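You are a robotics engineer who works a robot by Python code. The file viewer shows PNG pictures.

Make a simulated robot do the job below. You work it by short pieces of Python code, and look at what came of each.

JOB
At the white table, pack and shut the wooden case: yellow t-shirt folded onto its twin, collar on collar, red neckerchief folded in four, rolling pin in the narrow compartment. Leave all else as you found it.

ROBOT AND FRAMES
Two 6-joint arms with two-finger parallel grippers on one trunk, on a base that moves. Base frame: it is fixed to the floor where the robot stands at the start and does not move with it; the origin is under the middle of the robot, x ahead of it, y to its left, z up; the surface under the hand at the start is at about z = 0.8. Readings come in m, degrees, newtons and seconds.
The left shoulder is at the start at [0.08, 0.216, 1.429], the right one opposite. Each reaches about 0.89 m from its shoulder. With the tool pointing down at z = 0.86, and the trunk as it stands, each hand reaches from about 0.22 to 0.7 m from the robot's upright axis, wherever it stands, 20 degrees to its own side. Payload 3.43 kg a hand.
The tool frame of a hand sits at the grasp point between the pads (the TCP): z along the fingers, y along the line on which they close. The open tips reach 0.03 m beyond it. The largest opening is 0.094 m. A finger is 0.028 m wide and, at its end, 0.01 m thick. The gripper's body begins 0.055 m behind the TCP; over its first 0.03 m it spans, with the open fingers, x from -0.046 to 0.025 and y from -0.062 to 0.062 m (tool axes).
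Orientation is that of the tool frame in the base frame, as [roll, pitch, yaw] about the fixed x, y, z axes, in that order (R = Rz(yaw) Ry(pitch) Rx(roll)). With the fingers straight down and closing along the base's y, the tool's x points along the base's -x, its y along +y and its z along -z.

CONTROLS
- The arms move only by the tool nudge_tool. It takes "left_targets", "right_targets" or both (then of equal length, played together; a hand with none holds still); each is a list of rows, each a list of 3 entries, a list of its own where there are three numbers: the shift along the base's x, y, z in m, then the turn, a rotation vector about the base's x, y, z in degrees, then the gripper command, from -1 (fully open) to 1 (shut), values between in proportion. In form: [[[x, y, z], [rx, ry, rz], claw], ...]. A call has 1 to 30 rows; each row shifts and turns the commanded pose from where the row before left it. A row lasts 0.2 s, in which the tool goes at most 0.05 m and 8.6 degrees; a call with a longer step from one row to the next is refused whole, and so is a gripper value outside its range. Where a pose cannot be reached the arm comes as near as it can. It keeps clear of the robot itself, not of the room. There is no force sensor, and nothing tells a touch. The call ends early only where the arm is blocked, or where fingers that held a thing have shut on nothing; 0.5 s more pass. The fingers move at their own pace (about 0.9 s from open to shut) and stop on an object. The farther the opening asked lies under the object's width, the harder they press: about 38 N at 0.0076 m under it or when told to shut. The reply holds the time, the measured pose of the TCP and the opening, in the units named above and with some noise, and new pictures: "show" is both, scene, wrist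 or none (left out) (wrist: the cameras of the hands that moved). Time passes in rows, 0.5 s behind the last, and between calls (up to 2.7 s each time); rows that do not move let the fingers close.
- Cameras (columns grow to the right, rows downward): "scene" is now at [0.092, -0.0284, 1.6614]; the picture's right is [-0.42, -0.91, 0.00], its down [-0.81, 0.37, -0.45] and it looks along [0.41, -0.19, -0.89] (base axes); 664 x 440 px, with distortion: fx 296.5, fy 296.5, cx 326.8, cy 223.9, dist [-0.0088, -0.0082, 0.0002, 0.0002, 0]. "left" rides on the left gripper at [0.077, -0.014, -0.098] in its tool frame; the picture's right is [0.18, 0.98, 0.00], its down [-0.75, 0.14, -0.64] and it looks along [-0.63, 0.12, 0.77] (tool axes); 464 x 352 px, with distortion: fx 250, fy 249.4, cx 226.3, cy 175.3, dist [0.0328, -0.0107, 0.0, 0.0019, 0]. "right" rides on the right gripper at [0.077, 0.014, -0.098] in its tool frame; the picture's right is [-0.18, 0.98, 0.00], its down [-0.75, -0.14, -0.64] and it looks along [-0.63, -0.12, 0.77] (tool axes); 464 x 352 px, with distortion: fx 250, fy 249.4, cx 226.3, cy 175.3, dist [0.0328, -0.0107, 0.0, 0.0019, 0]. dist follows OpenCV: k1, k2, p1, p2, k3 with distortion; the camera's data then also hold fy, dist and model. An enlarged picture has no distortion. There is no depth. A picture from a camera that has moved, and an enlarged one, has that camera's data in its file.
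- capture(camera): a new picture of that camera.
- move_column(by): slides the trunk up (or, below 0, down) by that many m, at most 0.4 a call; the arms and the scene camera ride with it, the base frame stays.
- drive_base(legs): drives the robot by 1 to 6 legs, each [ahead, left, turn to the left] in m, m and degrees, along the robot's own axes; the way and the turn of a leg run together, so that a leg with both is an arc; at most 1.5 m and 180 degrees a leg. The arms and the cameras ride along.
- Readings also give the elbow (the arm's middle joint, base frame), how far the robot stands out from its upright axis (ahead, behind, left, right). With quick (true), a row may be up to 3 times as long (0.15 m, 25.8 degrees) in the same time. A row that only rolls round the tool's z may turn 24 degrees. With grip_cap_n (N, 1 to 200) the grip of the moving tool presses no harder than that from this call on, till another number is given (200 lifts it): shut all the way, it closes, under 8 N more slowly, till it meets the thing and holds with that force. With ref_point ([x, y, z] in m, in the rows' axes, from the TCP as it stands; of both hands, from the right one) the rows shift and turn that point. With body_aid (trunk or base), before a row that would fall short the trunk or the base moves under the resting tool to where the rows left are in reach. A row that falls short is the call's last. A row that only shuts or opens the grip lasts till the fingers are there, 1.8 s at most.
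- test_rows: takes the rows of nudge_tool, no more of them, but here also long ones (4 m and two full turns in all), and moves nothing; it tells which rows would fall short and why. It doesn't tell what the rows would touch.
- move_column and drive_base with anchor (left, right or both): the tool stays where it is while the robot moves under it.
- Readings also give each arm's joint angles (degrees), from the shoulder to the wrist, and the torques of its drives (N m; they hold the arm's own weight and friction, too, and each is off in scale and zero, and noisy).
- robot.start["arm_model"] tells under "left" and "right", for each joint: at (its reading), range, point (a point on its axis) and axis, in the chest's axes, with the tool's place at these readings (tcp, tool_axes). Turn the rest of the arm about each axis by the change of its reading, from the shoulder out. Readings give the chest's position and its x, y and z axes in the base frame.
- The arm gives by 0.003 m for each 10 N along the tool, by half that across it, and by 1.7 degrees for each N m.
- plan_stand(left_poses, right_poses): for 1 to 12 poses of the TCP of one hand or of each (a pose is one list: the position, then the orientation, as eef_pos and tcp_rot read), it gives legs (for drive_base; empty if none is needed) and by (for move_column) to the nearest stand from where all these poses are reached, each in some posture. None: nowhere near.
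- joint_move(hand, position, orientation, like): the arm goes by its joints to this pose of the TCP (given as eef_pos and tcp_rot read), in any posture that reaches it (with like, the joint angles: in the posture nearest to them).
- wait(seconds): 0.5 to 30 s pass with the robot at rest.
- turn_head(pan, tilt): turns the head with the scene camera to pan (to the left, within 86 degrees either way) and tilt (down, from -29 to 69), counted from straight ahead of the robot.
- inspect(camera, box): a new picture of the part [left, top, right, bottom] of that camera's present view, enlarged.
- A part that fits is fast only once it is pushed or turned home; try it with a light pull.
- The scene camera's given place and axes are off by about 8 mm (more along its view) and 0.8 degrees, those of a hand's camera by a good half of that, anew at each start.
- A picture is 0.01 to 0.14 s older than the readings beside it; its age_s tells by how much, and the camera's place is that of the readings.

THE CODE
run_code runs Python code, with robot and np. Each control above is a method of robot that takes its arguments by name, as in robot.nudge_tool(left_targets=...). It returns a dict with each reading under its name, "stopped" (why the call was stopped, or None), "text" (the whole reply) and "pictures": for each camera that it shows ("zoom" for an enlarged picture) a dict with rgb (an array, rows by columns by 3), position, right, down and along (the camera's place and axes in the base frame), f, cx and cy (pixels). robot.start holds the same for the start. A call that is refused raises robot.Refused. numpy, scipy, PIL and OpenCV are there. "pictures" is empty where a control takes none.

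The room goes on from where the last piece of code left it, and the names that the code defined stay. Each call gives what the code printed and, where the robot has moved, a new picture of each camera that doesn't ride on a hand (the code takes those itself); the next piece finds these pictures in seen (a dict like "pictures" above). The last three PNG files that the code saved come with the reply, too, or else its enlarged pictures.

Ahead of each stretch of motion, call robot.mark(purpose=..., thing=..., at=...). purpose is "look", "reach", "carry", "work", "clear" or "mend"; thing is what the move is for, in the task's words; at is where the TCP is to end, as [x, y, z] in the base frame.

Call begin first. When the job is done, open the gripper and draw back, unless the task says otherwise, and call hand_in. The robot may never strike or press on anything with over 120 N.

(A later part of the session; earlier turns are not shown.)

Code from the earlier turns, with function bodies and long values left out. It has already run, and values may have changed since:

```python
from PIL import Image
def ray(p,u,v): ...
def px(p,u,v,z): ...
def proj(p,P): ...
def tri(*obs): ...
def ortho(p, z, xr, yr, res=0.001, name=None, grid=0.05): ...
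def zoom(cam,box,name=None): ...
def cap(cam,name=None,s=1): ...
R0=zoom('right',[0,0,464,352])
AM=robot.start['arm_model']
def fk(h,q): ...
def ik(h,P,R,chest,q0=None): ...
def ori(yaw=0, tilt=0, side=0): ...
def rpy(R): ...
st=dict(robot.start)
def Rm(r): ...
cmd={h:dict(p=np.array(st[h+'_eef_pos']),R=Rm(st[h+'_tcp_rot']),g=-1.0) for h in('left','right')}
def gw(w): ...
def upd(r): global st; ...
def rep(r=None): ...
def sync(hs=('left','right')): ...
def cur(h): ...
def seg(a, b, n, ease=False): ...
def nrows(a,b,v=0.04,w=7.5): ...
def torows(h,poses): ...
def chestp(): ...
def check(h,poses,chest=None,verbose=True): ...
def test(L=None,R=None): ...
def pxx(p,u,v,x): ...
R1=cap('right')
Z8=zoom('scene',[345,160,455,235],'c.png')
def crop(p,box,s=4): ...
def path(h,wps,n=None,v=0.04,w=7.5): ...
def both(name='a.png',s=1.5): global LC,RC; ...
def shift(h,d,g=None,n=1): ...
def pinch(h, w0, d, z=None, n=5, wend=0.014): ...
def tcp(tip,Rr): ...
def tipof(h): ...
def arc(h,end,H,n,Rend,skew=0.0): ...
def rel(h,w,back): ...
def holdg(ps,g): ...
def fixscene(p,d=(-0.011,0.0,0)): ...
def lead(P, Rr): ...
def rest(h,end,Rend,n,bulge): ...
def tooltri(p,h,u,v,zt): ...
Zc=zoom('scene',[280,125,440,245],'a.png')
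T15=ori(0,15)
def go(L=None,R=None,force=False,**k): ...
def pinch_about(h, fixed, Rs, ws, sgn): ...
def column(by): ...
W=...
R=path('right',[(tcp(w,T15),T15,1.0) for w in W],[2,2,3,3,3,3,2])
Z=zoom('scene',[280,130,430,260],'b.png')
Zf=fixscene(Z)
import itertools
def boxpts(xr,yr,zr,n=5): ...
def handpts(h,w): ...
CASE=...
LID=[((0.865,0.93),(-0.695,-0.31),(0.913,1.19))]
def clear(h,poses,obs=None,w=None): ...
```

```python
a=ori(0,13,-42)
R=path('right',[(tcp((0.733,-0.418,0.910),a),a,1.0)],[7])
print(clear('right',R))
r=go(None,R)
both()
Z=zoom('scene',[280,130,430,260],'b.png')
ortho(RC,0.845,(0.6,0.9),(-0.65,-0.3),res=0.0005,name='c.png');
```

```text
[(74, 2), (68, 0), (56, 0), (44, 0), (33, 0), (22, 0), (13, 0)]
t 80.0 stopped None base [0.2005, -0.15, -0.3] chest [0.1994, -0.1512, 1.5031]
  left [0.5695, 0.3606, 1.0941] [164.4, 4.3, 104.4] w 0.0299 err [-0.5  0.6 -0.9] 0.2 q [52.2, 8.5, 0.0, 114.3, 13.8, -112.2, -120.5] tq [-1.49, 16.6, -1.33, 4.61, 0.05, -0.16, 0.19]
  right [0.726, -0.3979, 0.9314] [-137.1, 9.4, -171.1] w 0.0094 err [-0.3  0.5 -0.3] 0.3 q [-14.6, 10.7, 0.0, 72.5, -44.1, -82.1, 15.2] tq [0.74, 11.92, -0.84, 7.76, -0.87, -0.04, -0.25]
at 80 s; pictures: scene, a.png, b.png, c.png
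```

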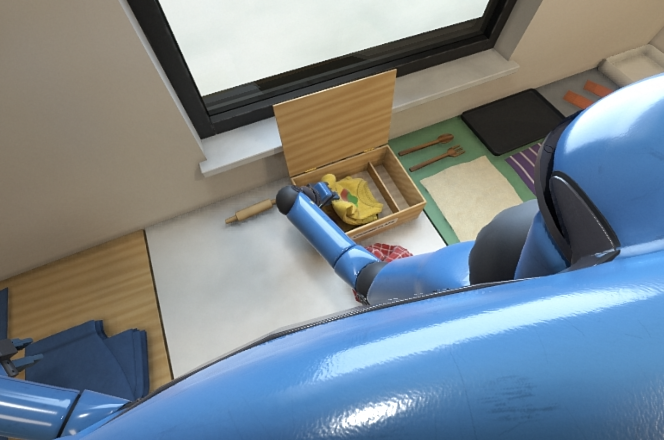

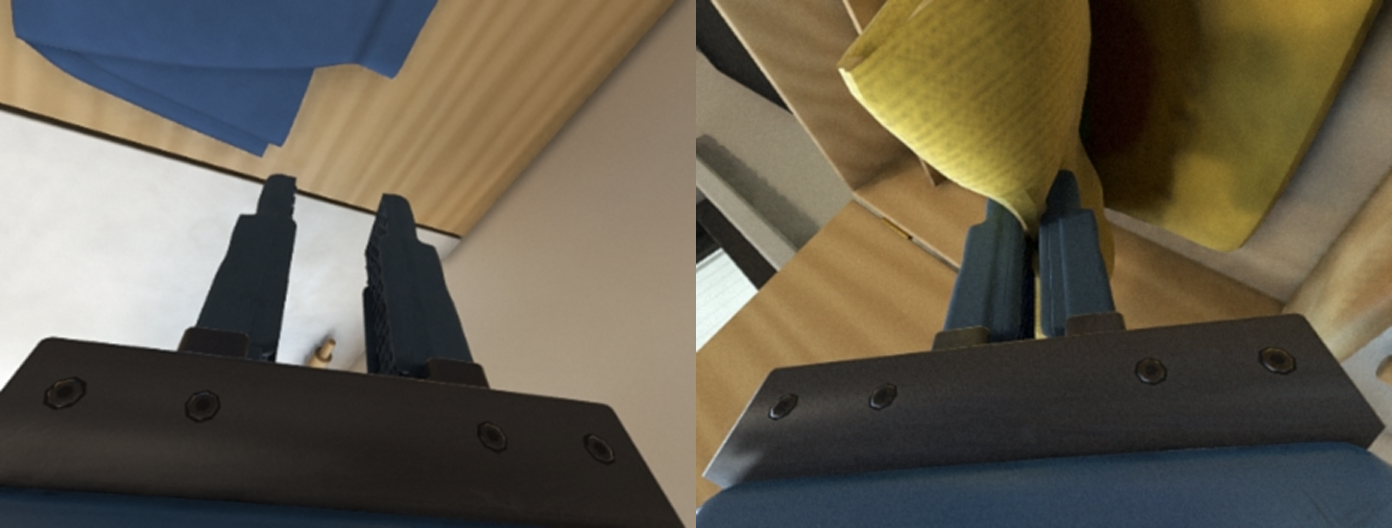

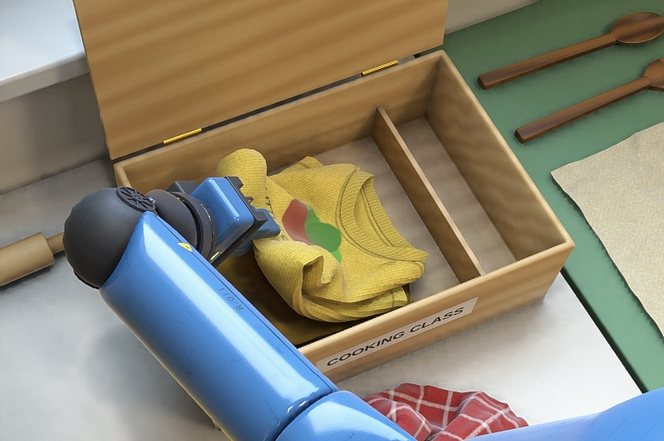

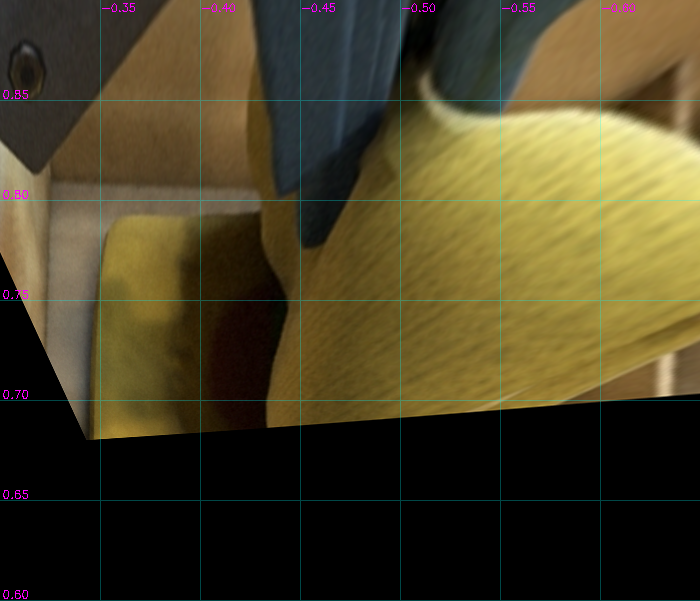

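```python
g=gw(0.032)
a1=ori(0,12,-34);a2=ori(0,10,-24);a3=ori(0,8,-14)
R=path('right',[(tcp((0.733,-0.408,0.903),a1),a1,1.0)],[2])
R+=[(R[-1][0],a1,g)]
R+=seg(R[-1],(tcp((0.733,-0.385,0.897),a2),a2,g),2)
R+=seg(R[-1],(tcp((0.733,-0.362,0.889),a3),a3,g),2)
R+=seg(R[-1],(tcp((0.728,-0.355,0.95),a3),a3,g),2)
R+=seg(R[-1],(tcp((0.70,-0.30,0.975),ori(0,8,-8)),ori(0,8,-8),g),2)
cl=clear('right',R);print(cl)
assert min(c[0] for c in cl)>=8
robot.mark(purpose='clear',thing='yellow t-shirt',at=R[-1][0].tolist())
r=go(None,R)
both()
Z=zoom('scene',[280,130,430,260],'b.png')
```

```text
[(16, 0), (20, 0), (20, 0), (19, 0), (11, 0), (5, 0), (0, 0), (10, 0), (29, 0), (43, 0), (62, 0)]
Traceback (most recent call last):
  File "code49", line 11, in <module>
    assert min(c[0] for c in cl)>=8
           ^^^^^^^^^^^^^^^^^^^^^^^^
AssertionError
at 80 s; pictures: none, as the robot has not moved
```

```python
a1=ori(0,12,-34);a2=ori(0,8,-22);a3=ori(0,4,-10)
R=path('right',[(tcp((0.733,-0.408,0.903),a1),a1,1.0)],[2])
R+=[(R[-1][0],a1,g)]
R+=seg(R[-1],(tcp((0.733,-0.386,0.899),a2),a2,g),2)
R+=seg(R[-1],(tcp((0.733,-0.364,0.892),a3),a3,g),2)
R+=seg(R[-1],(tcp((0.728,-0.357,0.95),a3),a3,g),2)
R+=seg(R[-1],(tcp((0.70,-0.30,0.975),ori(0,5,-5)),ori(0,5,-5),g),2)
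cl=clear('right',R);print(cl)
assert min(c[0] for c in cl)>=8
robot.mark(purpose='clear',thing='yellow t-shirt',at=R[-1][0].tolist())
r=go(None,R)
both()
Z=zoom('scene',[280,130,430,260],'b.png')
```

```text
[(16, 0), (20, 0), (20, 0), (21, 0), (15, 0), (7, 0), (0, 0), (12, 0), (33, 0), (45, 0), (62, 0)]
Traceback (most recent call last):
  File "code50", line 10, in <module>
    assert min(c[0] for c in cl)>=8
           ^^^^^^^^^^^^^^^^^^^^^^^^
AssertionError
at 80 s; pictures: none, as the robot has not moved
```

```python
g=gw(0.028)
R=path('right',[(tcp((0.733,-0.408,0.903),a1),a1,1.0)],[2])
R+=[(R[-1][0],a1,g)]
R+=seg(R[-1],(tcp((0.733,-0.39,0.897),a2),a2,g),2)
R+=seg(R[-1],(tcp((0.733,-0.372,0.889),a3),a3,g),2)
R+=seg(R[-1],(tcp((0.728,-0.362,0.95),a3),a3,g),2)
R+=seg(R[-1],(tcp((0.70,-0.30,0.975),ori(0,5,-5)),ori(0,5,-5),g),2)
cl=clear('right',R);print(cl)
assert min(c[0] for c in cl)>=6
robot.mark(purpose='clear',thing='yellow t-shirt',at=R[-1][0].tolist())
r=go(None,R)
both()
Z=zoom('scene',[280,130,430,260],'b.png')
```

```text
[(16, 0), (20, 0), (20, 0), (24, 0), (19, 0), (15, 0), (8, 0), (20, 0), (35, 0), (45, 0), (62, 0)]
t 83.2 stopped None base [0.2005, -0.15, -0.3] chest [0.1994, -0.1513, 1.5031]
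  left [0.5695, 0.3605, 1.0942] [164.4, 4.3, 104.4] w 0.0299 err [-0.5  0.5 -0.8] 0.2 q [52.2, 8.5, 0.0, 114.3, 13.8, -112.2, -120.6] tq [-1.32, 15.83, -1.53, 5.88, 0.0, -0.12, 0.18]
  right [0.6964, -0.2969, 1.0048] [-175.1, 4.8, -179.6] w 0.0284 err [-1.   0.5  0. ] 0.2 q [-12.5, 9.4, 0.0, 97.6, -5.9, -103.1, 10.6] tq [0.71, 12.43, -0.77, 7.3, -0.02, 0.06, -0.21]
at 83 s; pictures: scene, a.png, b.png
```

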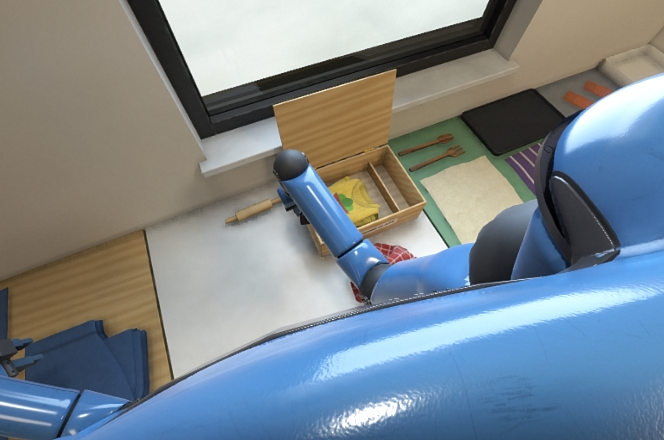

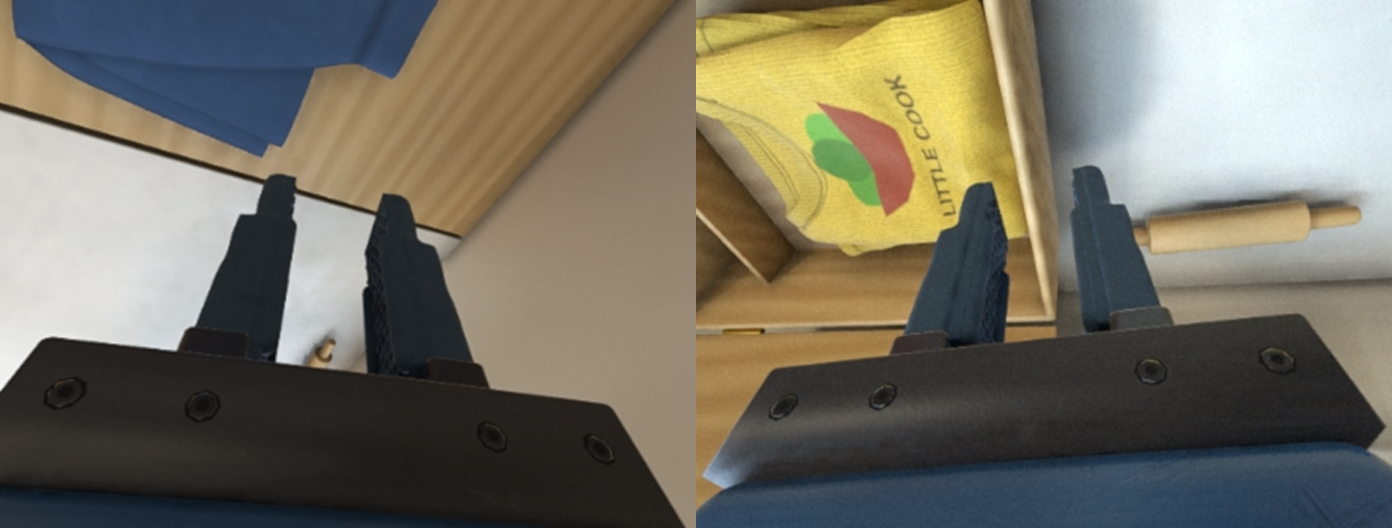

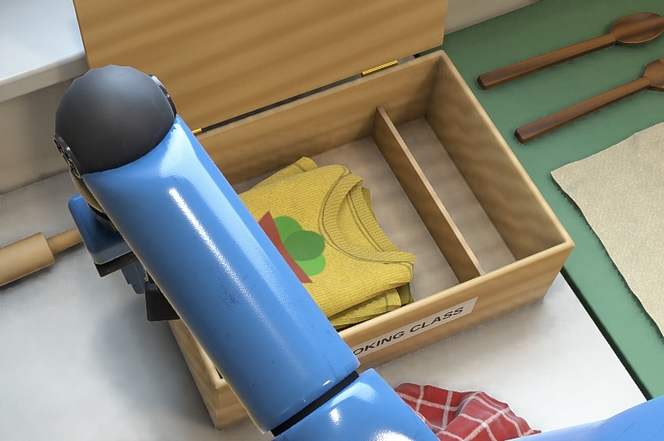

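```python
R_b=RC
Image.fromarray(np.hstack([ortho(RC,0.845,(0.6,0.9),(-0.62,-0.3),res=0.0006),ortho(fixscene(Z),0.845,(0.6,0.9),(-0.62,-0.3),res=0.0006),ortho(fixscene(Zc),0.825,(0.6,0.9),(-0.62,-0.3),res=0.0006)])).save('c.png')
Zf=fixscene(Z)
Zr=zoom('right',[0,0,230,180],'a.png')
print('green tip',tri((RC,(806-696)/1.5,130/1.5),(Zf,322,236)))
print('collar far tip',tri((RC,(786-696)/1.5,217/1.5),(Zf,362,180)))
```

```text
green tip (array([ 0.7171, -0.4815,  0.8542]), [0.0165, 0.0165])
collar far tip (array([ 0.7924, -0.5714,  0.8244]), [0.0031, 0.0031])
at 83 s; pictures: c.png, a.png
```

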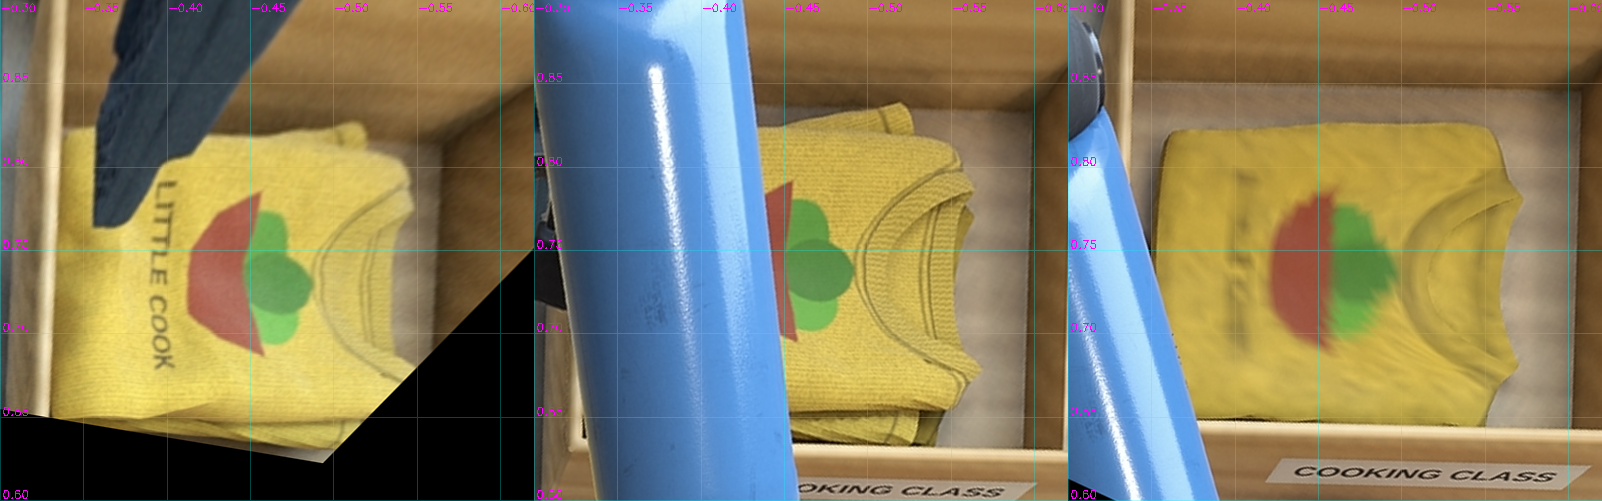

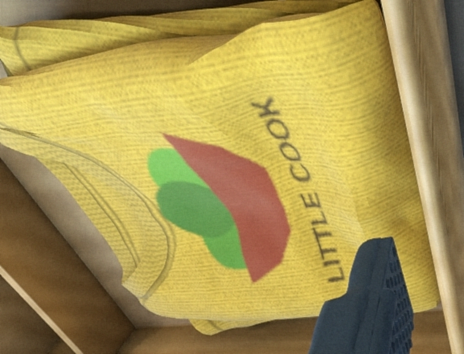

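```python
a=ortho(fixscene(Z8),0.81,(0.38,0.62),(-0.62,-0.32),res=0.0004)
b=ortho(R0,0.81,(0.38,0.62),(-0.62,-0.32),res=0.0004)
Image.fromarray(np.hstack([a,b])).save('a.png')
Image.fromarray(crop(R0,[0,0,300,180],4)).save('b.png')
Image.fromarray(crop(Z8,[100,40,560,370],2.6)).save('c.png')
```

```text
at 83 s; pictures: a.png, b.png, c.png
```

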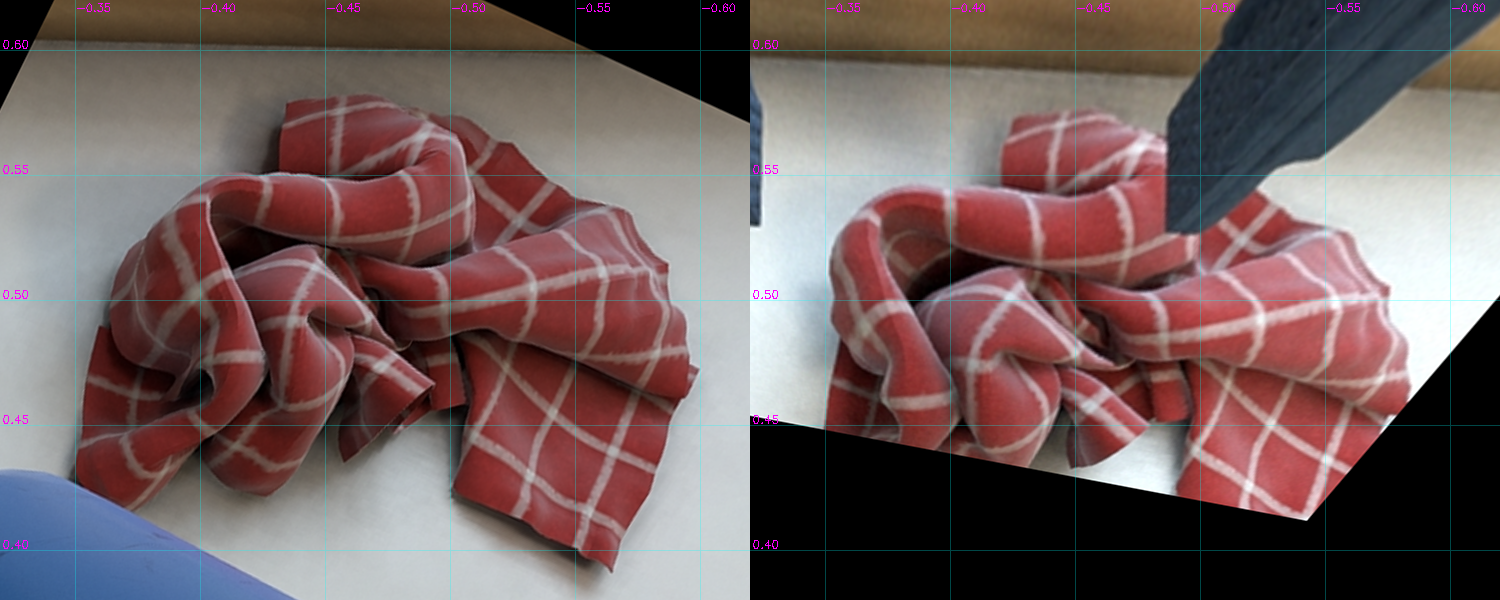

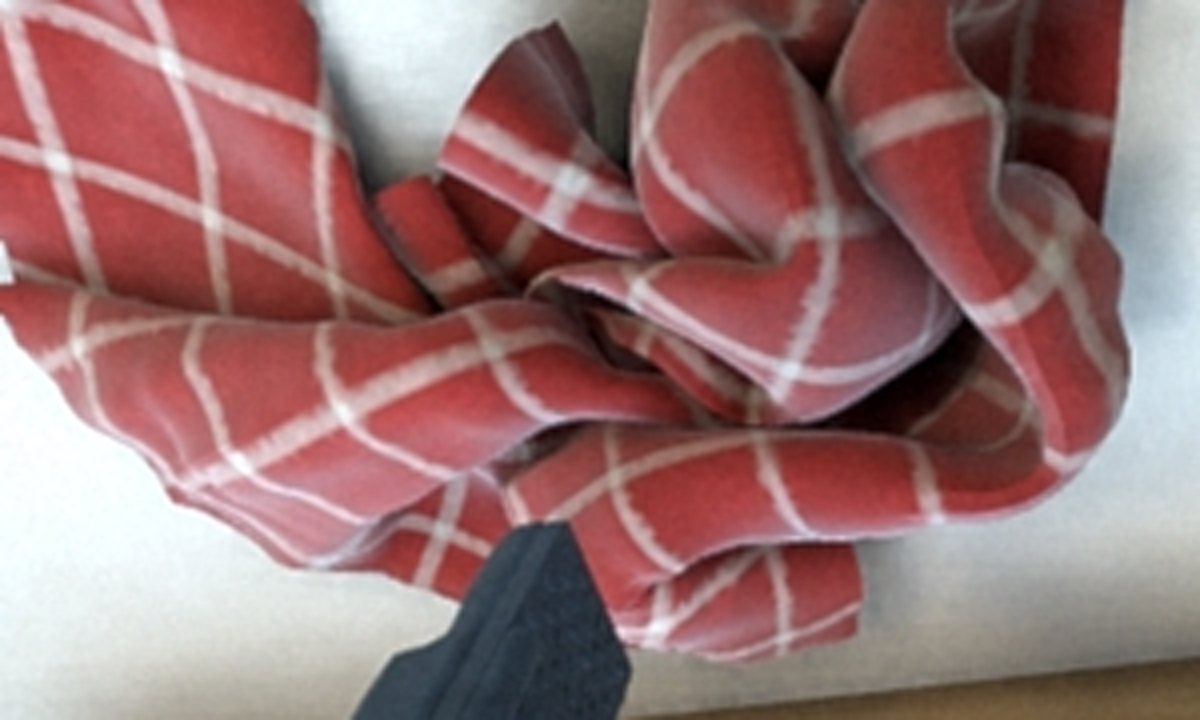

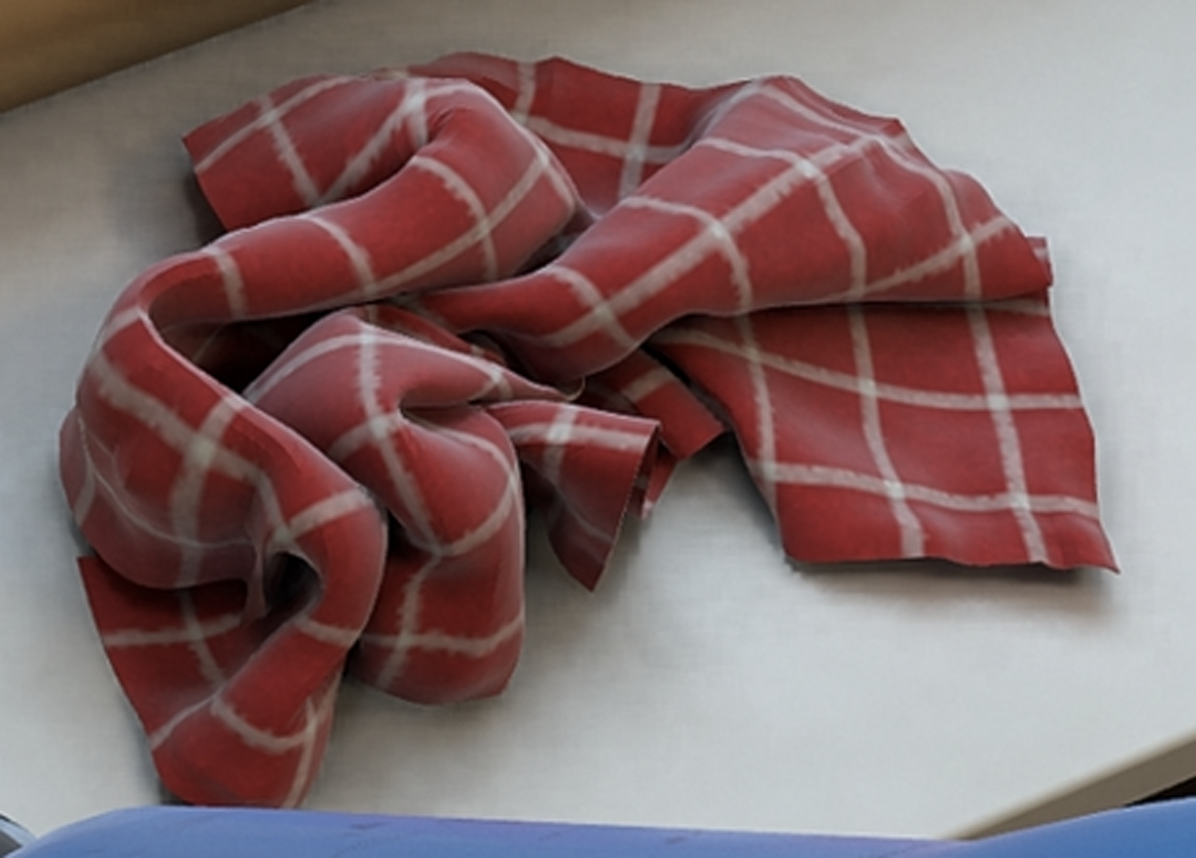

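```python
TA=ori(0,17);TB=ori(-22,0)
PA=tcp((0.565,-0.45,0.806),TA);PB=tcp((0.41,-0.55,0.802),TB)
print(robot.plan_stand(left_poses=[PA.tolist()+rpy(TA)],right_poses=[PB.tolist()+rpy(TB)])['text'])
for b in [(0.2,-0.15),(0.13,-0.37),(0.08,-0.37),(0.08,-0.32)]:
  for cz in (1.5,1.45):
    ch=np.array([b[0],b[1],cz]);print(b,cz,ik('left',PA,TA,ch,[-40,10,0,90,0,-90,40]),ik('right',PB,TB,ch))
for cz in (1.5,1.45):
  for tl in (20,35,50,65):
    for z in (1.0,1.1,1.22):
      ok=[x for x in np.arange(0.2,0.95,0.03) if ik('left',tcp((x,0.18,z),ori(0,tl)),ori(0,tl),np.array([0,0,cz]),AM['left']['at'])[1]<1]
      print(cz,tl,z,(round(min(ok),2),round(max(ok),2)) if ok else None,end=' | ')
    print()
```

```text
legs: [[0.0, -0.15, 0.0], [0.0, 0.0, -15.0]]
by: -0.1
(0.2, -0.15) 1.5 (array([-66.5,  42.7,   0. ,  12.5, -19.8, -43.1,  78.5]), 36.4) (array([ 54.8, -17.8,   0. ,  94.9,  -0. , -77.1, -32.8]), 0.0)
(0.2, -0.15) 1.45 (array([-67. ,  46.8,   0. ,  12.5, -19.2, -51.6,  77.6]), 11.5) (array([ 54.8, -19.9,   0. , 105.7,  -0. , -85.9, -32.8]), 0.0)
(0.13, -0.37) 1.5 (array([-45.9,  13. ,   0. ,  60.7, -13.7, -62.4,  51.1]), 0.0) (array([-10.1, -21.1,   0. ,  97.3,   0. , -76.2,  32.1]), 0.0)
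(0.13, -0.37) 1.45 (array([-45.9,  10. ,   0. ,  74.1, -12.7, -72.6,  48.5]), 0.0) (array([-10.1, -23.3,   0. , 108.1,   0. , -84.8,  32.1]), 0.0)
(0.08, -0.37) 1.5 (array([-41.3,  20.6,   0. ,  49.4, -13.2, -57.8,  47.2]), 0.0) (array([ -8.1, -13.7,   0. ,  91.7,   0. , -78. ,  30.1]), 0.0)
(0.08, -0.37) 1.45 (array([-41.3,  16.6,   0. ,  65. , -11.9, -69.1,  44.3]), 0.0) (array([ -8.1, -15.7,   0. , 102.5,   0. , -86.9,  30.1]), 0.0)
(0.08, -0.32) 1.5 (array([-45.8,  30.4,   0. ,  32.9, -15.3, -52.3,  54. ]), 0.0) (array([  3.3, -14.1,   0. ,  92. ,   0. , -77.9,  18.7]), 0.0)
(0.08, -0.32) 1.45 (array([-45.8,  23.7,   0. ,  54.2, -13.2, -66.5,  49.8]), 0.0) (array([  3.3, -16. ,   0. , 102.8,   0. , -86.8,  18.7]), 0.0)
1.5 20 1.0 (np.float64(0.2), np.float64(0.77)) | 1.5 20 1.1 (np.float64(0.38), np.float64(0.8)) | 1.5 20 1.22 (np.float64(0.68), np.float64(0.83)) | 
1.5 35 1.0 (np.float64(0.23), np.float64(0.8)) | 1.5 35 1.1 (np.float64(0.38), np.float64(0.86)) | 1.5 35 1.22 (np.float64(0.53), np.float64(0.89)) | 
1.5 50 1.0 (np.float64(0.26), np.float64(0.83)) | 1.5 50 1.1 (np.float64(0.35), np.float64(0.89)) | 1.5 50 1.22 (np.float64(0.5), np.float64(0.92)) | 
1.5 65 1.0 (np.float64(0.29), np.float64(0.83)) | 1.5 65 1.1 (np.float64(0.29), np.float64(0.89)) | 1.5 65 1.22 (np.float64(0.5), np.float64(0.92)) | 
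1.45 20 1.0 (np.float64(0.32), np.float64(0.8)) | 1.45 20 1.1 (np.float64(0.59), np.float64(0.83)) | 1.45 20 1.22 (np.float64(0.71), np.float64(0.83)) | 
1.45 35 1.0 (np.float64(0.29), np.float64(0.83)) | 1.45 35 1.1 (np.float64(0.44), np.float64(0.86)) | 1.45 35 1.22 (np.float64(0.62), np.float64(0.89)) | 
1.45 50 1.0 (np.float64(0.26), np.float64(0.86)) | 1.45 50 1.1 (np.float64(0.44), np.float64(0.89)) | 1.45 50 1.22 (np.float64(0.53), np.float64(0.92)) | 
1.45 65 1.0 (np.float64(0.29), np.float64(0.86)) | 1.45 65 1.1 (np.float64(0.38), np.float64(0.92)) | 1.45 65 1.22 (np.float64(0.53), np.float64(0.92)) |
at 83 s; pictures: scene
```

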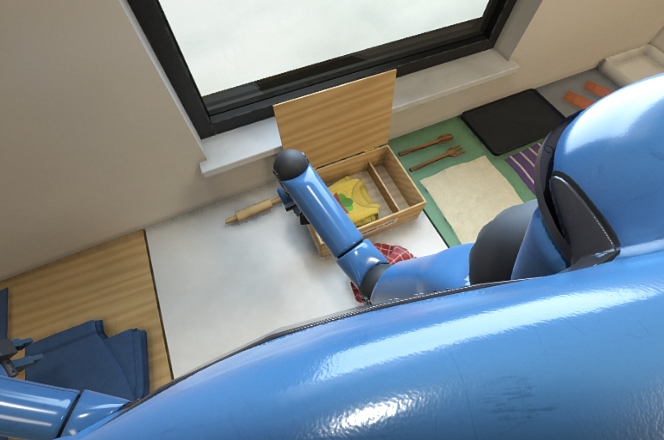

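```python
for u,v in [(33,174),(48,195),(2,205),(2,250),(20,230)]:
    print((u,v),px(R1,u,v,0.0).round(2),px(R1,u,v,0.45).round(2))
Image.fromarray(ortho(R1,0.0,(-0.8,0.6),(-2.2,0.2),res=0.003,grid=0.2)).save('a.png')
Image.fromarray(crop(R1,[0,0,232,352],2.5)).save('b.png')
print(robot.plan_stand(right_poses=[[0.45,-0.95,0.9,180,0,180]],left_poses=[[0.45,-0.5,0.9,180,0,180]])['text'])
```

```text
(33, 174) [-0.67 -0.7   0.  ] [-0.16 -0.41  0.45]
(48, 195) [-0.69 -0.87  0.  ] [-0.17 -0.51  0.45]
(2, 205) [-1.03 -0.89  0.  ] [-0.38 -0.53  0.45]
(2, 250) [-1.4  -1.33  0.  ] [-0.59 -0.79  0.45]
(20, 230) [-1.1  -1.14  0.  ] [-0.41 -0.67  0.45]
legs: [[-0.075, -0.3, 0.0]]
by: 0.0
at 83 s; pictures: scene, a.png, b.png
```

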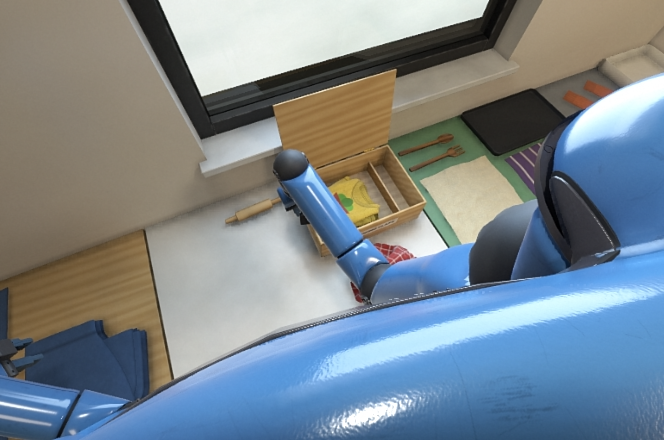

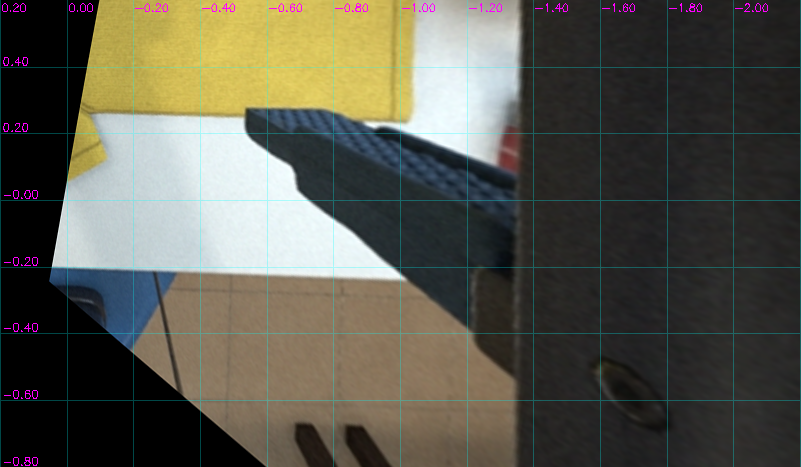

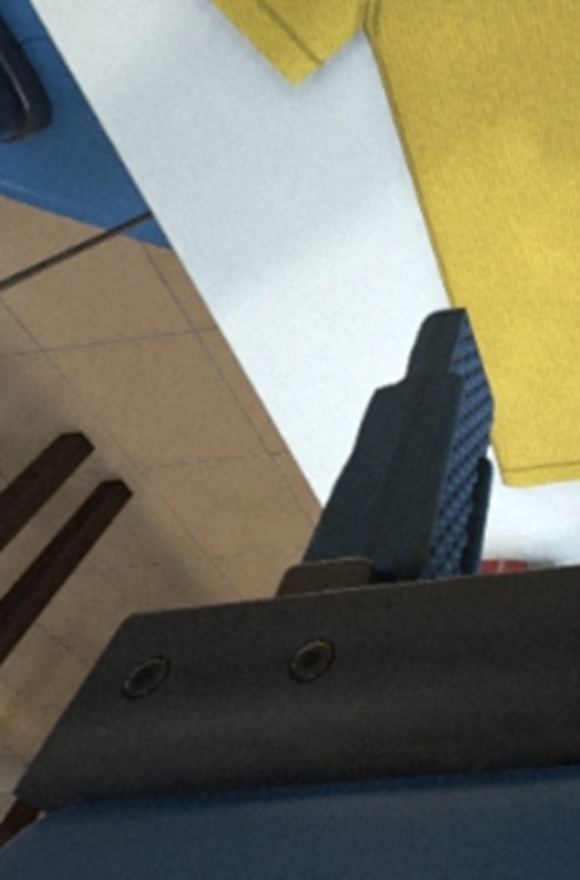

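```python
def drive(dx,dy,turn=0,anchor=None):
    th=np.radians(st['robot x, y, heading'][2]);c,s=np.cos(th),np.sin(th)
    kw=dict(legs=[[c*dx+s*dy,-s*dx+c*dy,turn]])
    if anchor: kw['anchor']=anchor
    r=upd(robot.drive_base(**kw));sync();rep()
    if r['stopped']: raise RuntimeError(r['text'])
robot.mark(purpose='reach',thing='red neckerchief',at=[0.41,-0.55,0.87])
drive(-0.10,-0.22)
both()
Z=zoom('scene',[215,165,375,315],'b.png')
```

```text
t 85.5 stopped None base [0.0993, -0.3729, 0.2] chest [0.1044, -0.369, 1.503]
  left [0.4735, 0.1423, 1.0925] [164.5, 4.4, 104.5] w 0.0299 err [0. 0. 0.] 0.0 q [52.2, 8.5, 0.0, 114.3, 13.8, -112.2, -120.5] tq [-1.32, 17.03, -2.3, 5.46, 0.09, -0.22, 0.19]
  right [0.6013, -0.5156, 1.0042] [-175.0, 4.7, -179.5] w 0.0284 err [0. 0. 0.] 0.0 q [-12.5, 9.4, 0.0, 97.5, -5.9, -103.1, 10.5] tq [0.21, 12.11, -0.91, 7.23, -0.22, -0.09, -0.13]
at 86 s; pictures: scene, a.png, b.png
```

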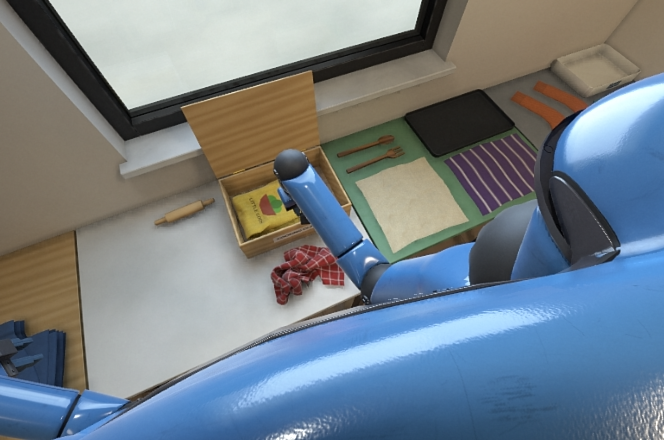

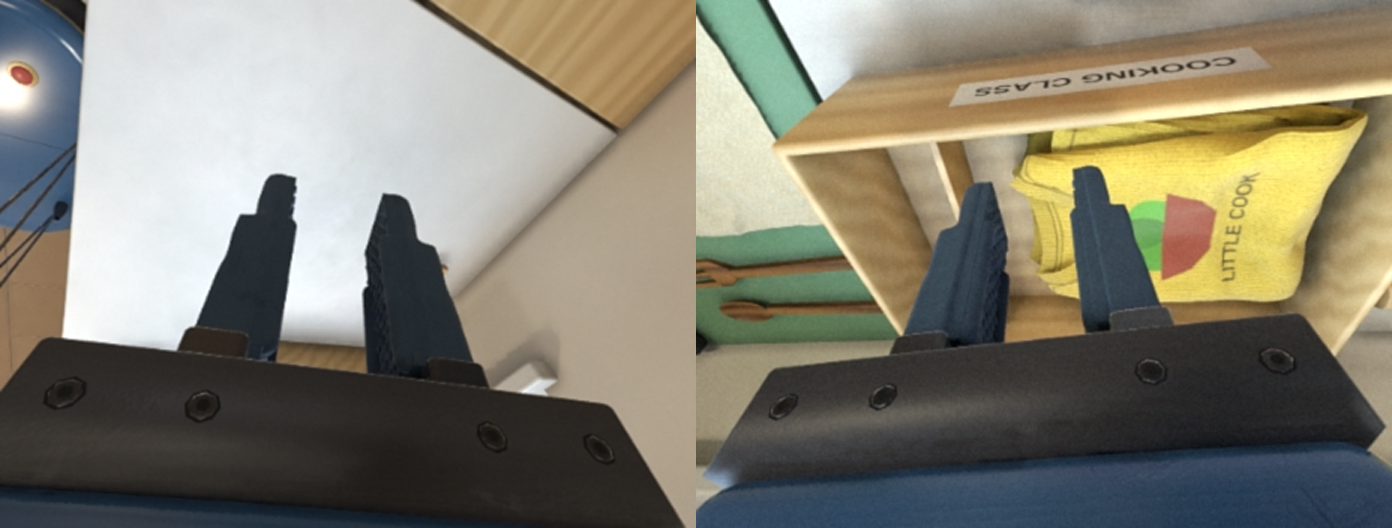

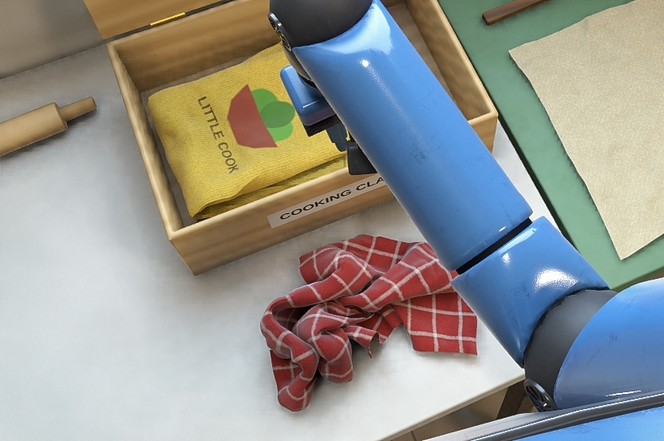

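```python
Zn=zoom('scene',[262,235,352,310],'a.png')
Zm=zoom('scene',[276,240,336,285],'b.png')
ortho(fixscene(Zn),0.81,(0.36,0.62),(-0.62,-0.32),res=0.0003,name='c.png');
```

```text
at 86 s; pictures: a.png, b.png, c.png
```

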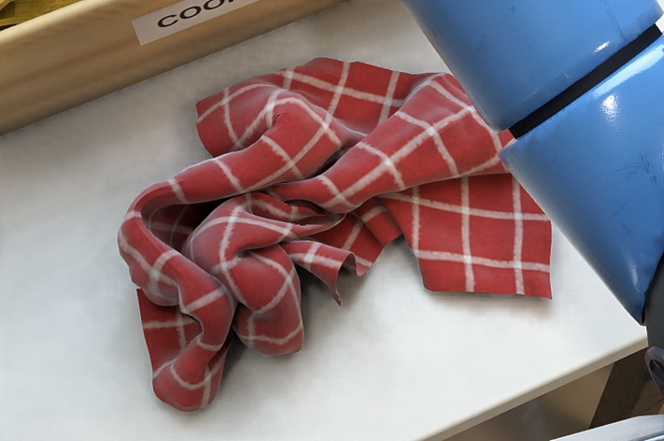

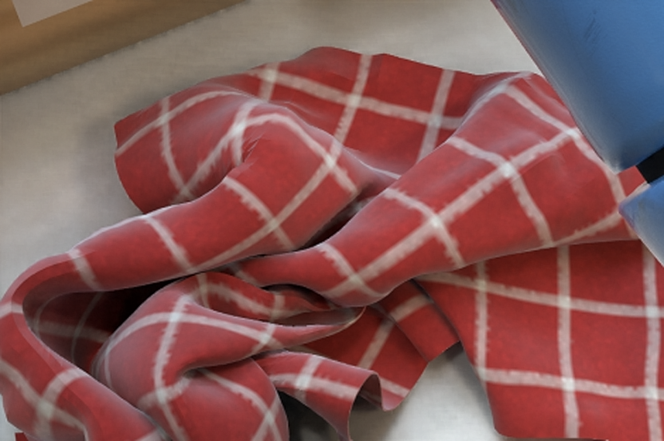

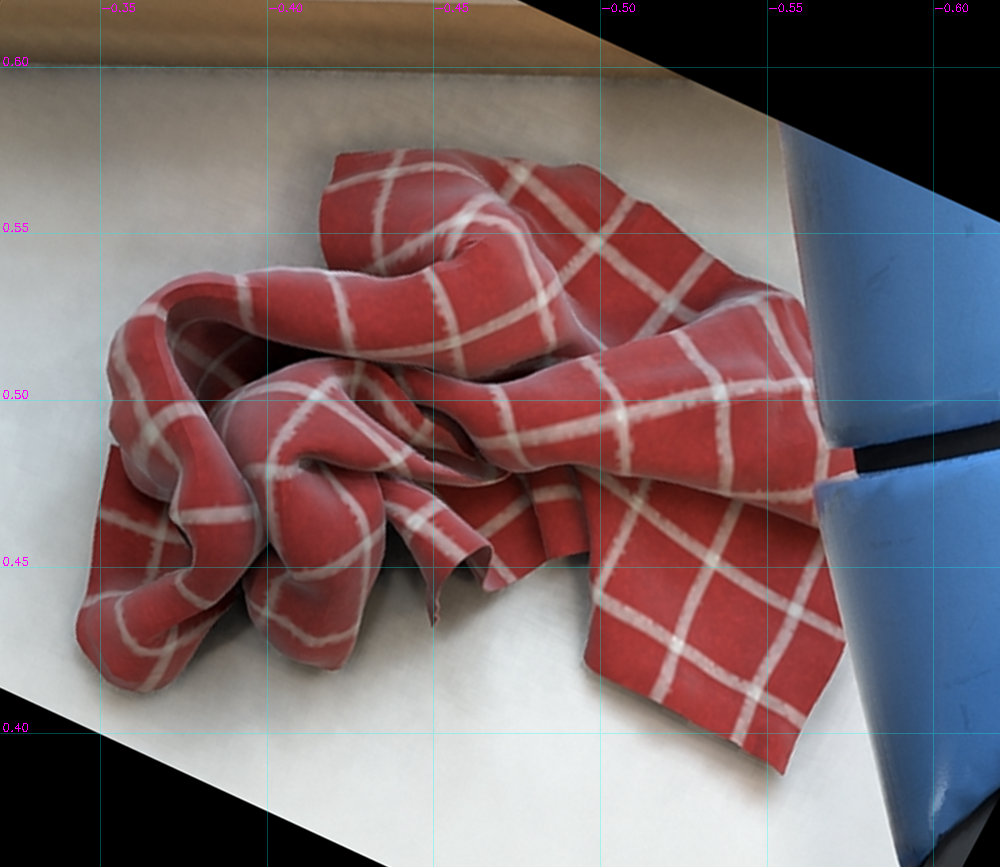

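```python
TB=ori(-26,0);gB=gw(0.036)
u=np.array([0.90,-0.435,0]);v=np.array([0.435,0.90,0]);B=np.array([0.388,-0.557,0])
PB=B+u*0.017+v*(0.008+0.018)
R=holdg(path('right',[(tcp((0.50,-0.53,0.96),ori(-12,3)),ori(-12,3),gB),(tcp((0.43,-0.54,0.91),ori(-22)),ori(-22),gB),(tcp((PB[0],PB[1],0.85),TB),TB,gB)],[5,4,4]),gB)
L=holdg(path('left',[(tcp((0.52,-0.22,0.98),ori(0,17)),ori(0,17),gB)],[13]),gB)
print(min(clear('right',R)),min(clear('left',L)))
robot.mark(purpose='reach',thing='red neckerchief',at=[PB[0],PB[1],0.831])
r=go(L,R)
both()
ortho(RC,0.806,(0.36,0.62),(-0.66,-0.36),res=0.0004,name='c.png');
```

```text
(57, 2) (110, 2)
t 88.6 stopped None base [0.0993, -0.3729, 0.2] chest [0.1031, -0.3726, 1.5031]
  left [0.5099, -0.2237, 1.0108] [179.9, 17.1, 180.0] w 0.036 err [-1.3 -3.7  2.1] 0.1 q [-14.0, -11.8, 0.0, 120.4, -4.2, -92.0, 13.4] tq [-1.06, 7.81, -2.04, 7.15, -0.25, 0.03, 0.14]
  right [0.4136, -0.5435, 0.8799] [179.9, 0.1, 154.0] w 0.0356 err [-1.  -2.5 -0.1] 0.1 q [-11.0, -18.3, 0.0, 103.7, 0.0, -85.3, 36.9] tq [0.66, 2.59, -0.84, 7.59, 0.04, -0.11, -0.18]
at 89 s; pictures: scene, a.png, c.png
```

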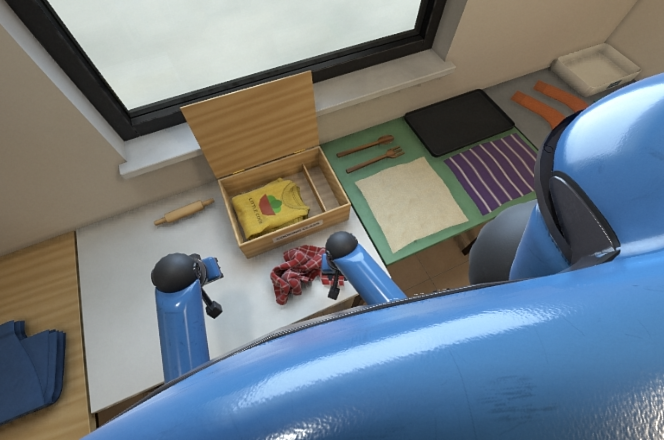

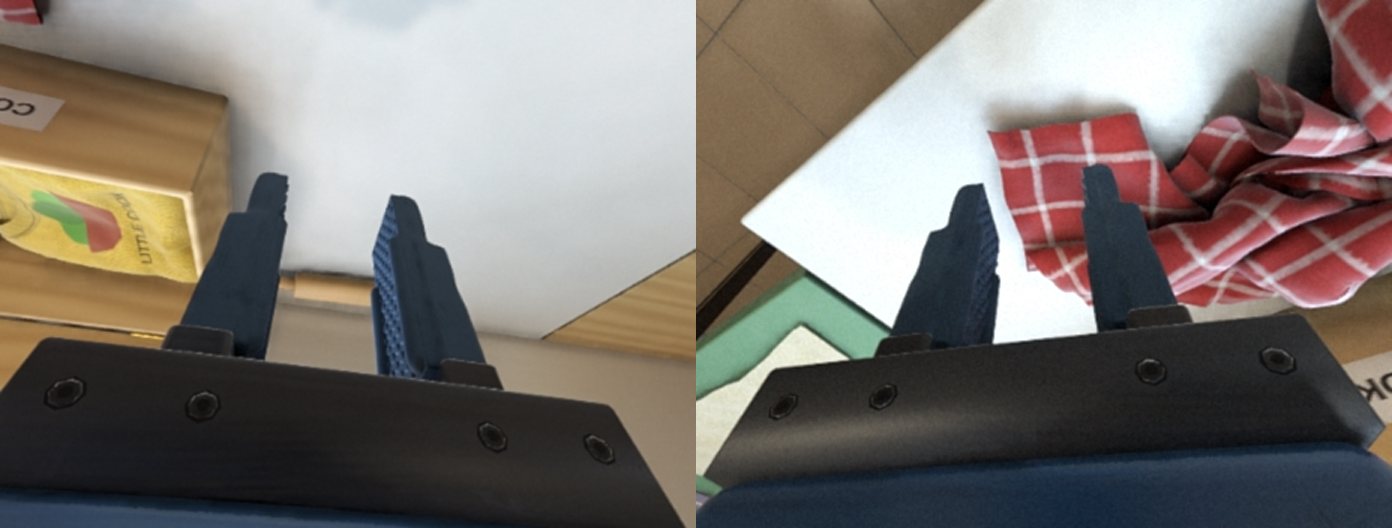

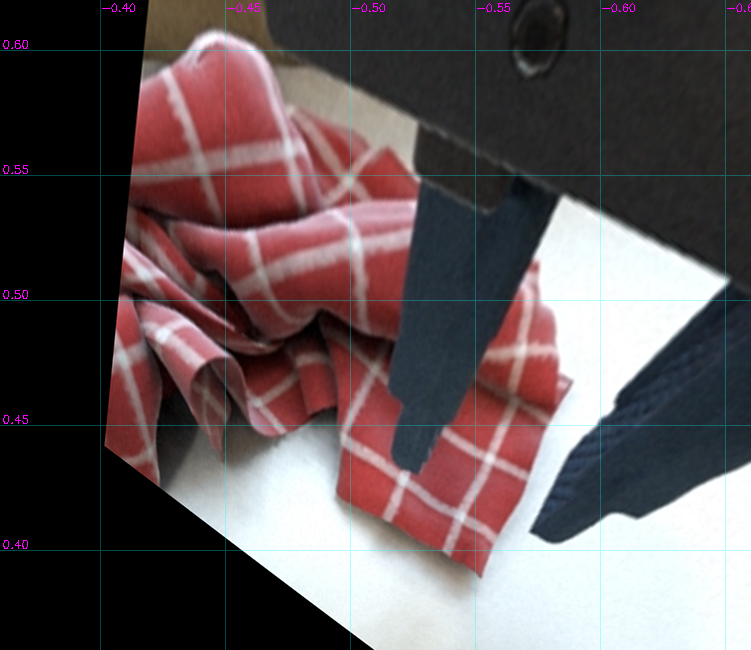

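```python
sync()
for h in cmd: cmd[h]['g']=gB
B=np.array([0.389,-0.553,0]);PB=B+u*0.017+v*0.026
R=path('right',[(tcp((PB[0],PB[1],0.812),TB),TB,gB),(tcp((PB[0],PB[1],0.7995),TB),TB,gB)],[2,2])
r=go(None,R)
both('b.png')
e=st['right_eef_pos'][2]-cmd['right']['p'][2]
if 0.001<e<0.005:
    r=go(None,pinch('right',0.036,v))
    both()
```

```text
t 89.7 stopped None base [0.0993, -0.3729, 0.2] chest [0.1023, -0.3721, 1.5031]
  left [0.5095, -0.2222, 1.0107] [179.8, 17.0, 179.9] w 0.036 err [-0.4  1.5 -0.1] 0.2 q [-13.9, -11.8, 0.0, 120.4, -4.3, -92.0, 13.2] tq [-1.73, 8.87, -1.69, 6.28, -0.29, 0.06, 0.16]
  right [0.4158, -0.5362, 0.8314] [179.9, 0.1, 154.0] w 0.0356 err [0.2 0.8 1.9] 0.1 q [-12.6, -15.6, 0.0, 92.6, 0.0, -76.8, 38.5] tq [-0.1, 3.35, -0.86, 6.06, 0.03, 0.03, -0.11]
t 91.4 stopped None base [0.0993, -0.3729, 0.2] chest [0.1022, -0.3722, 1.5031]
  left [0.5094, -0.2223, 1.0107] [179.8, 17.0, 179.9] w 0.036 err [-0.5  1.4 -0.1] 0.2 q [-13.9, -11.8, 0.0, 120.4, -4.3, -92.1, 13.2] tq [-0.92, 8.62, -1.96, 6.53, -0.34, -0.03, 0.14]
  right [0.4229, -0.5223, 0.8313] [-179.9, 0.0, 154.1] w 0.0018 err [0.5 0.7 1.8] 0.1 q [-15.4, -14.0, 0.0, 91.2, -0.1, -77.3, 41.3] tq [0.31, 4.08, -0.79, 5.81, 0.25, 0.16, -0.2]
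at 91 s; pictures: scene, b.png, a.png
```

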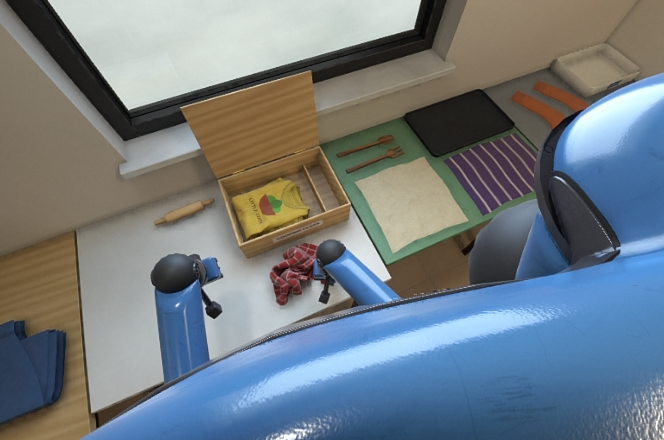

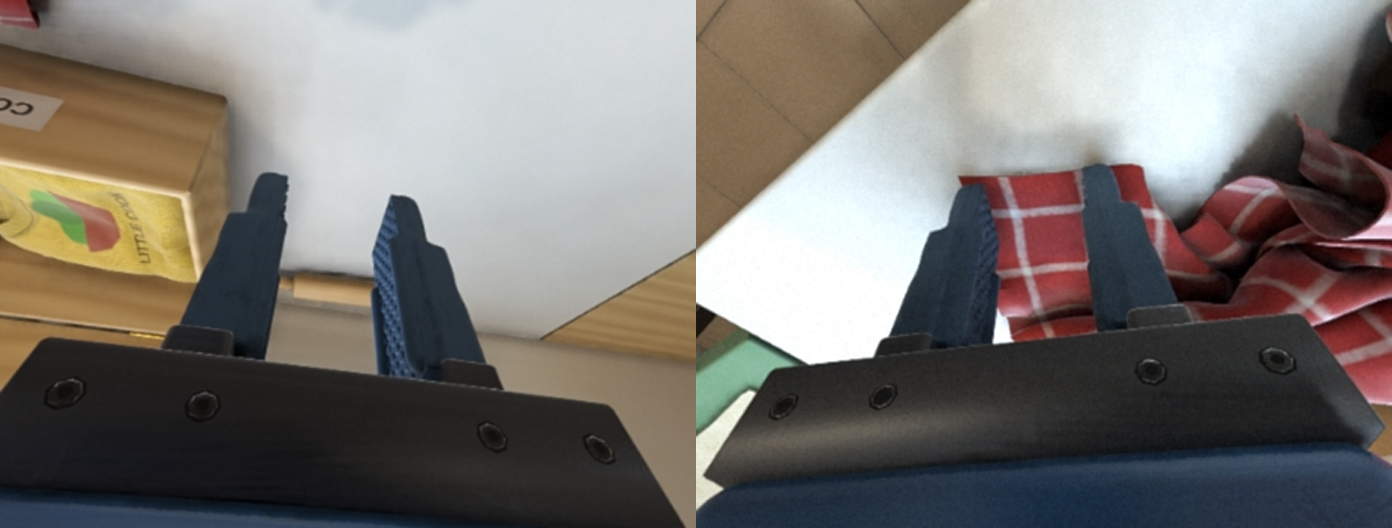

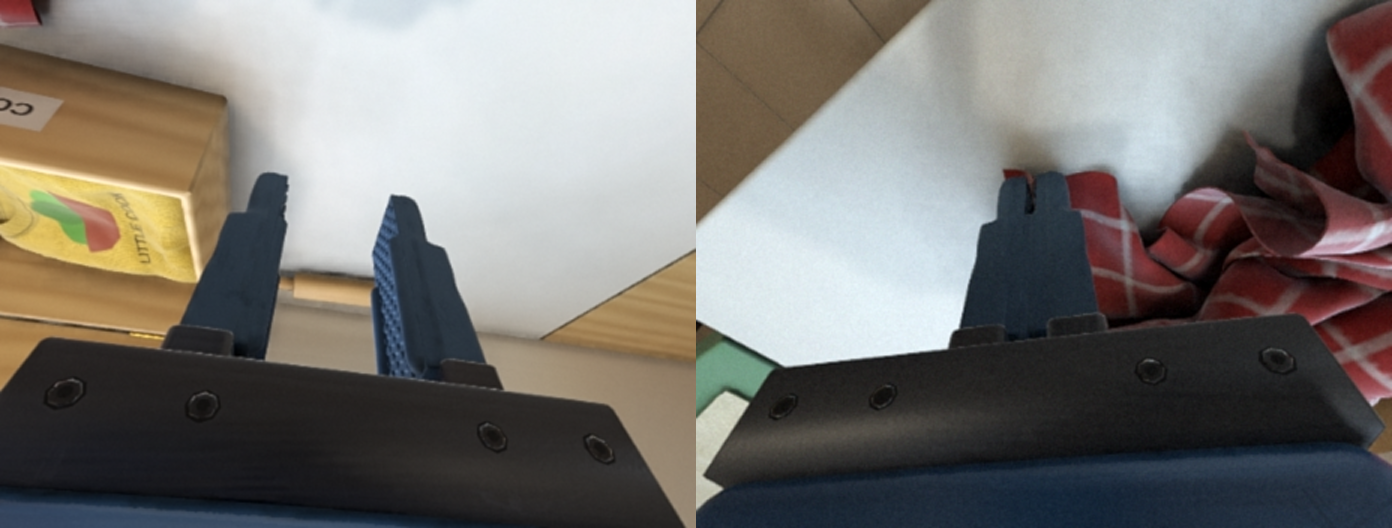

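```python
rep(robot.capture(camera='right')) if False else None
TA=ori(0,17)
R=path('right',[(tcp((0.42,-0.55,0.835),ori(-12)),ori(-12),1.0),(tcp((0.412,-0.61,0.86),ori(25)),ori(25),1.0)],[3,6])
L=holdg(path('left',[(tcp((0.535,-0.33,0.94),TA),TA,gB),(tcp((0.555,-0.43,0.872),TA),TA,gB)],[4,5]),gB)
print(min(clear('right',R)),min(clear('left',L)))
robot.mark(purpose='reach',thing='red neckerchief',at=[0.552,-0.435,0.834])
r=go(L,R)
both()
Z=zoom('scene',[240,215,370,320],'b.png')
Image.fromarray(np.hstack([ortho(LC,0.806,(0.48,0.64),(-0.52,-0.34),res=0.0003,grid=0.02),ortho(LC,0.82,(0.48,0.64),(-0.52,-0.34),res=0.0003,grid=0.02)])).save('c.png')
print(LC['position'])
```

```text
(105, 2) (26, 2)
t 93.8 stopped None base [0.0993, -0.3729, 0.2] chest [0.1027, -0.372, 1.5031]
  left [0.5459, -0.429, 0.9007] [179.7, 17.0, 179.9] w 0.036 err [-0.3  1.   0. ] 0.3 q [-42.0, 8.9, 0.0, 78.0, -12.0, -74.6, 44.0] tq [-1.75, 16.64, -2.14, 6.22, -0.39, 0.0, 0.03]
  right [0.4125, -0.6095, 0.891] [-180.0, 0.0, -155.3] w 0.0018 err [0.5 0.5 1. ] 0.3 q [5.3, -19.2, 0.0, 106.3, 0.0, -87.2, -30.1] tq [-0.02, 3.34, -0.8, 7.21, -0.08, -0.04, -0.14]
[ 0.4451 -0.4438  0.9714]
at 94 s; pictures: scene, a.png, b.png, c.png
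```

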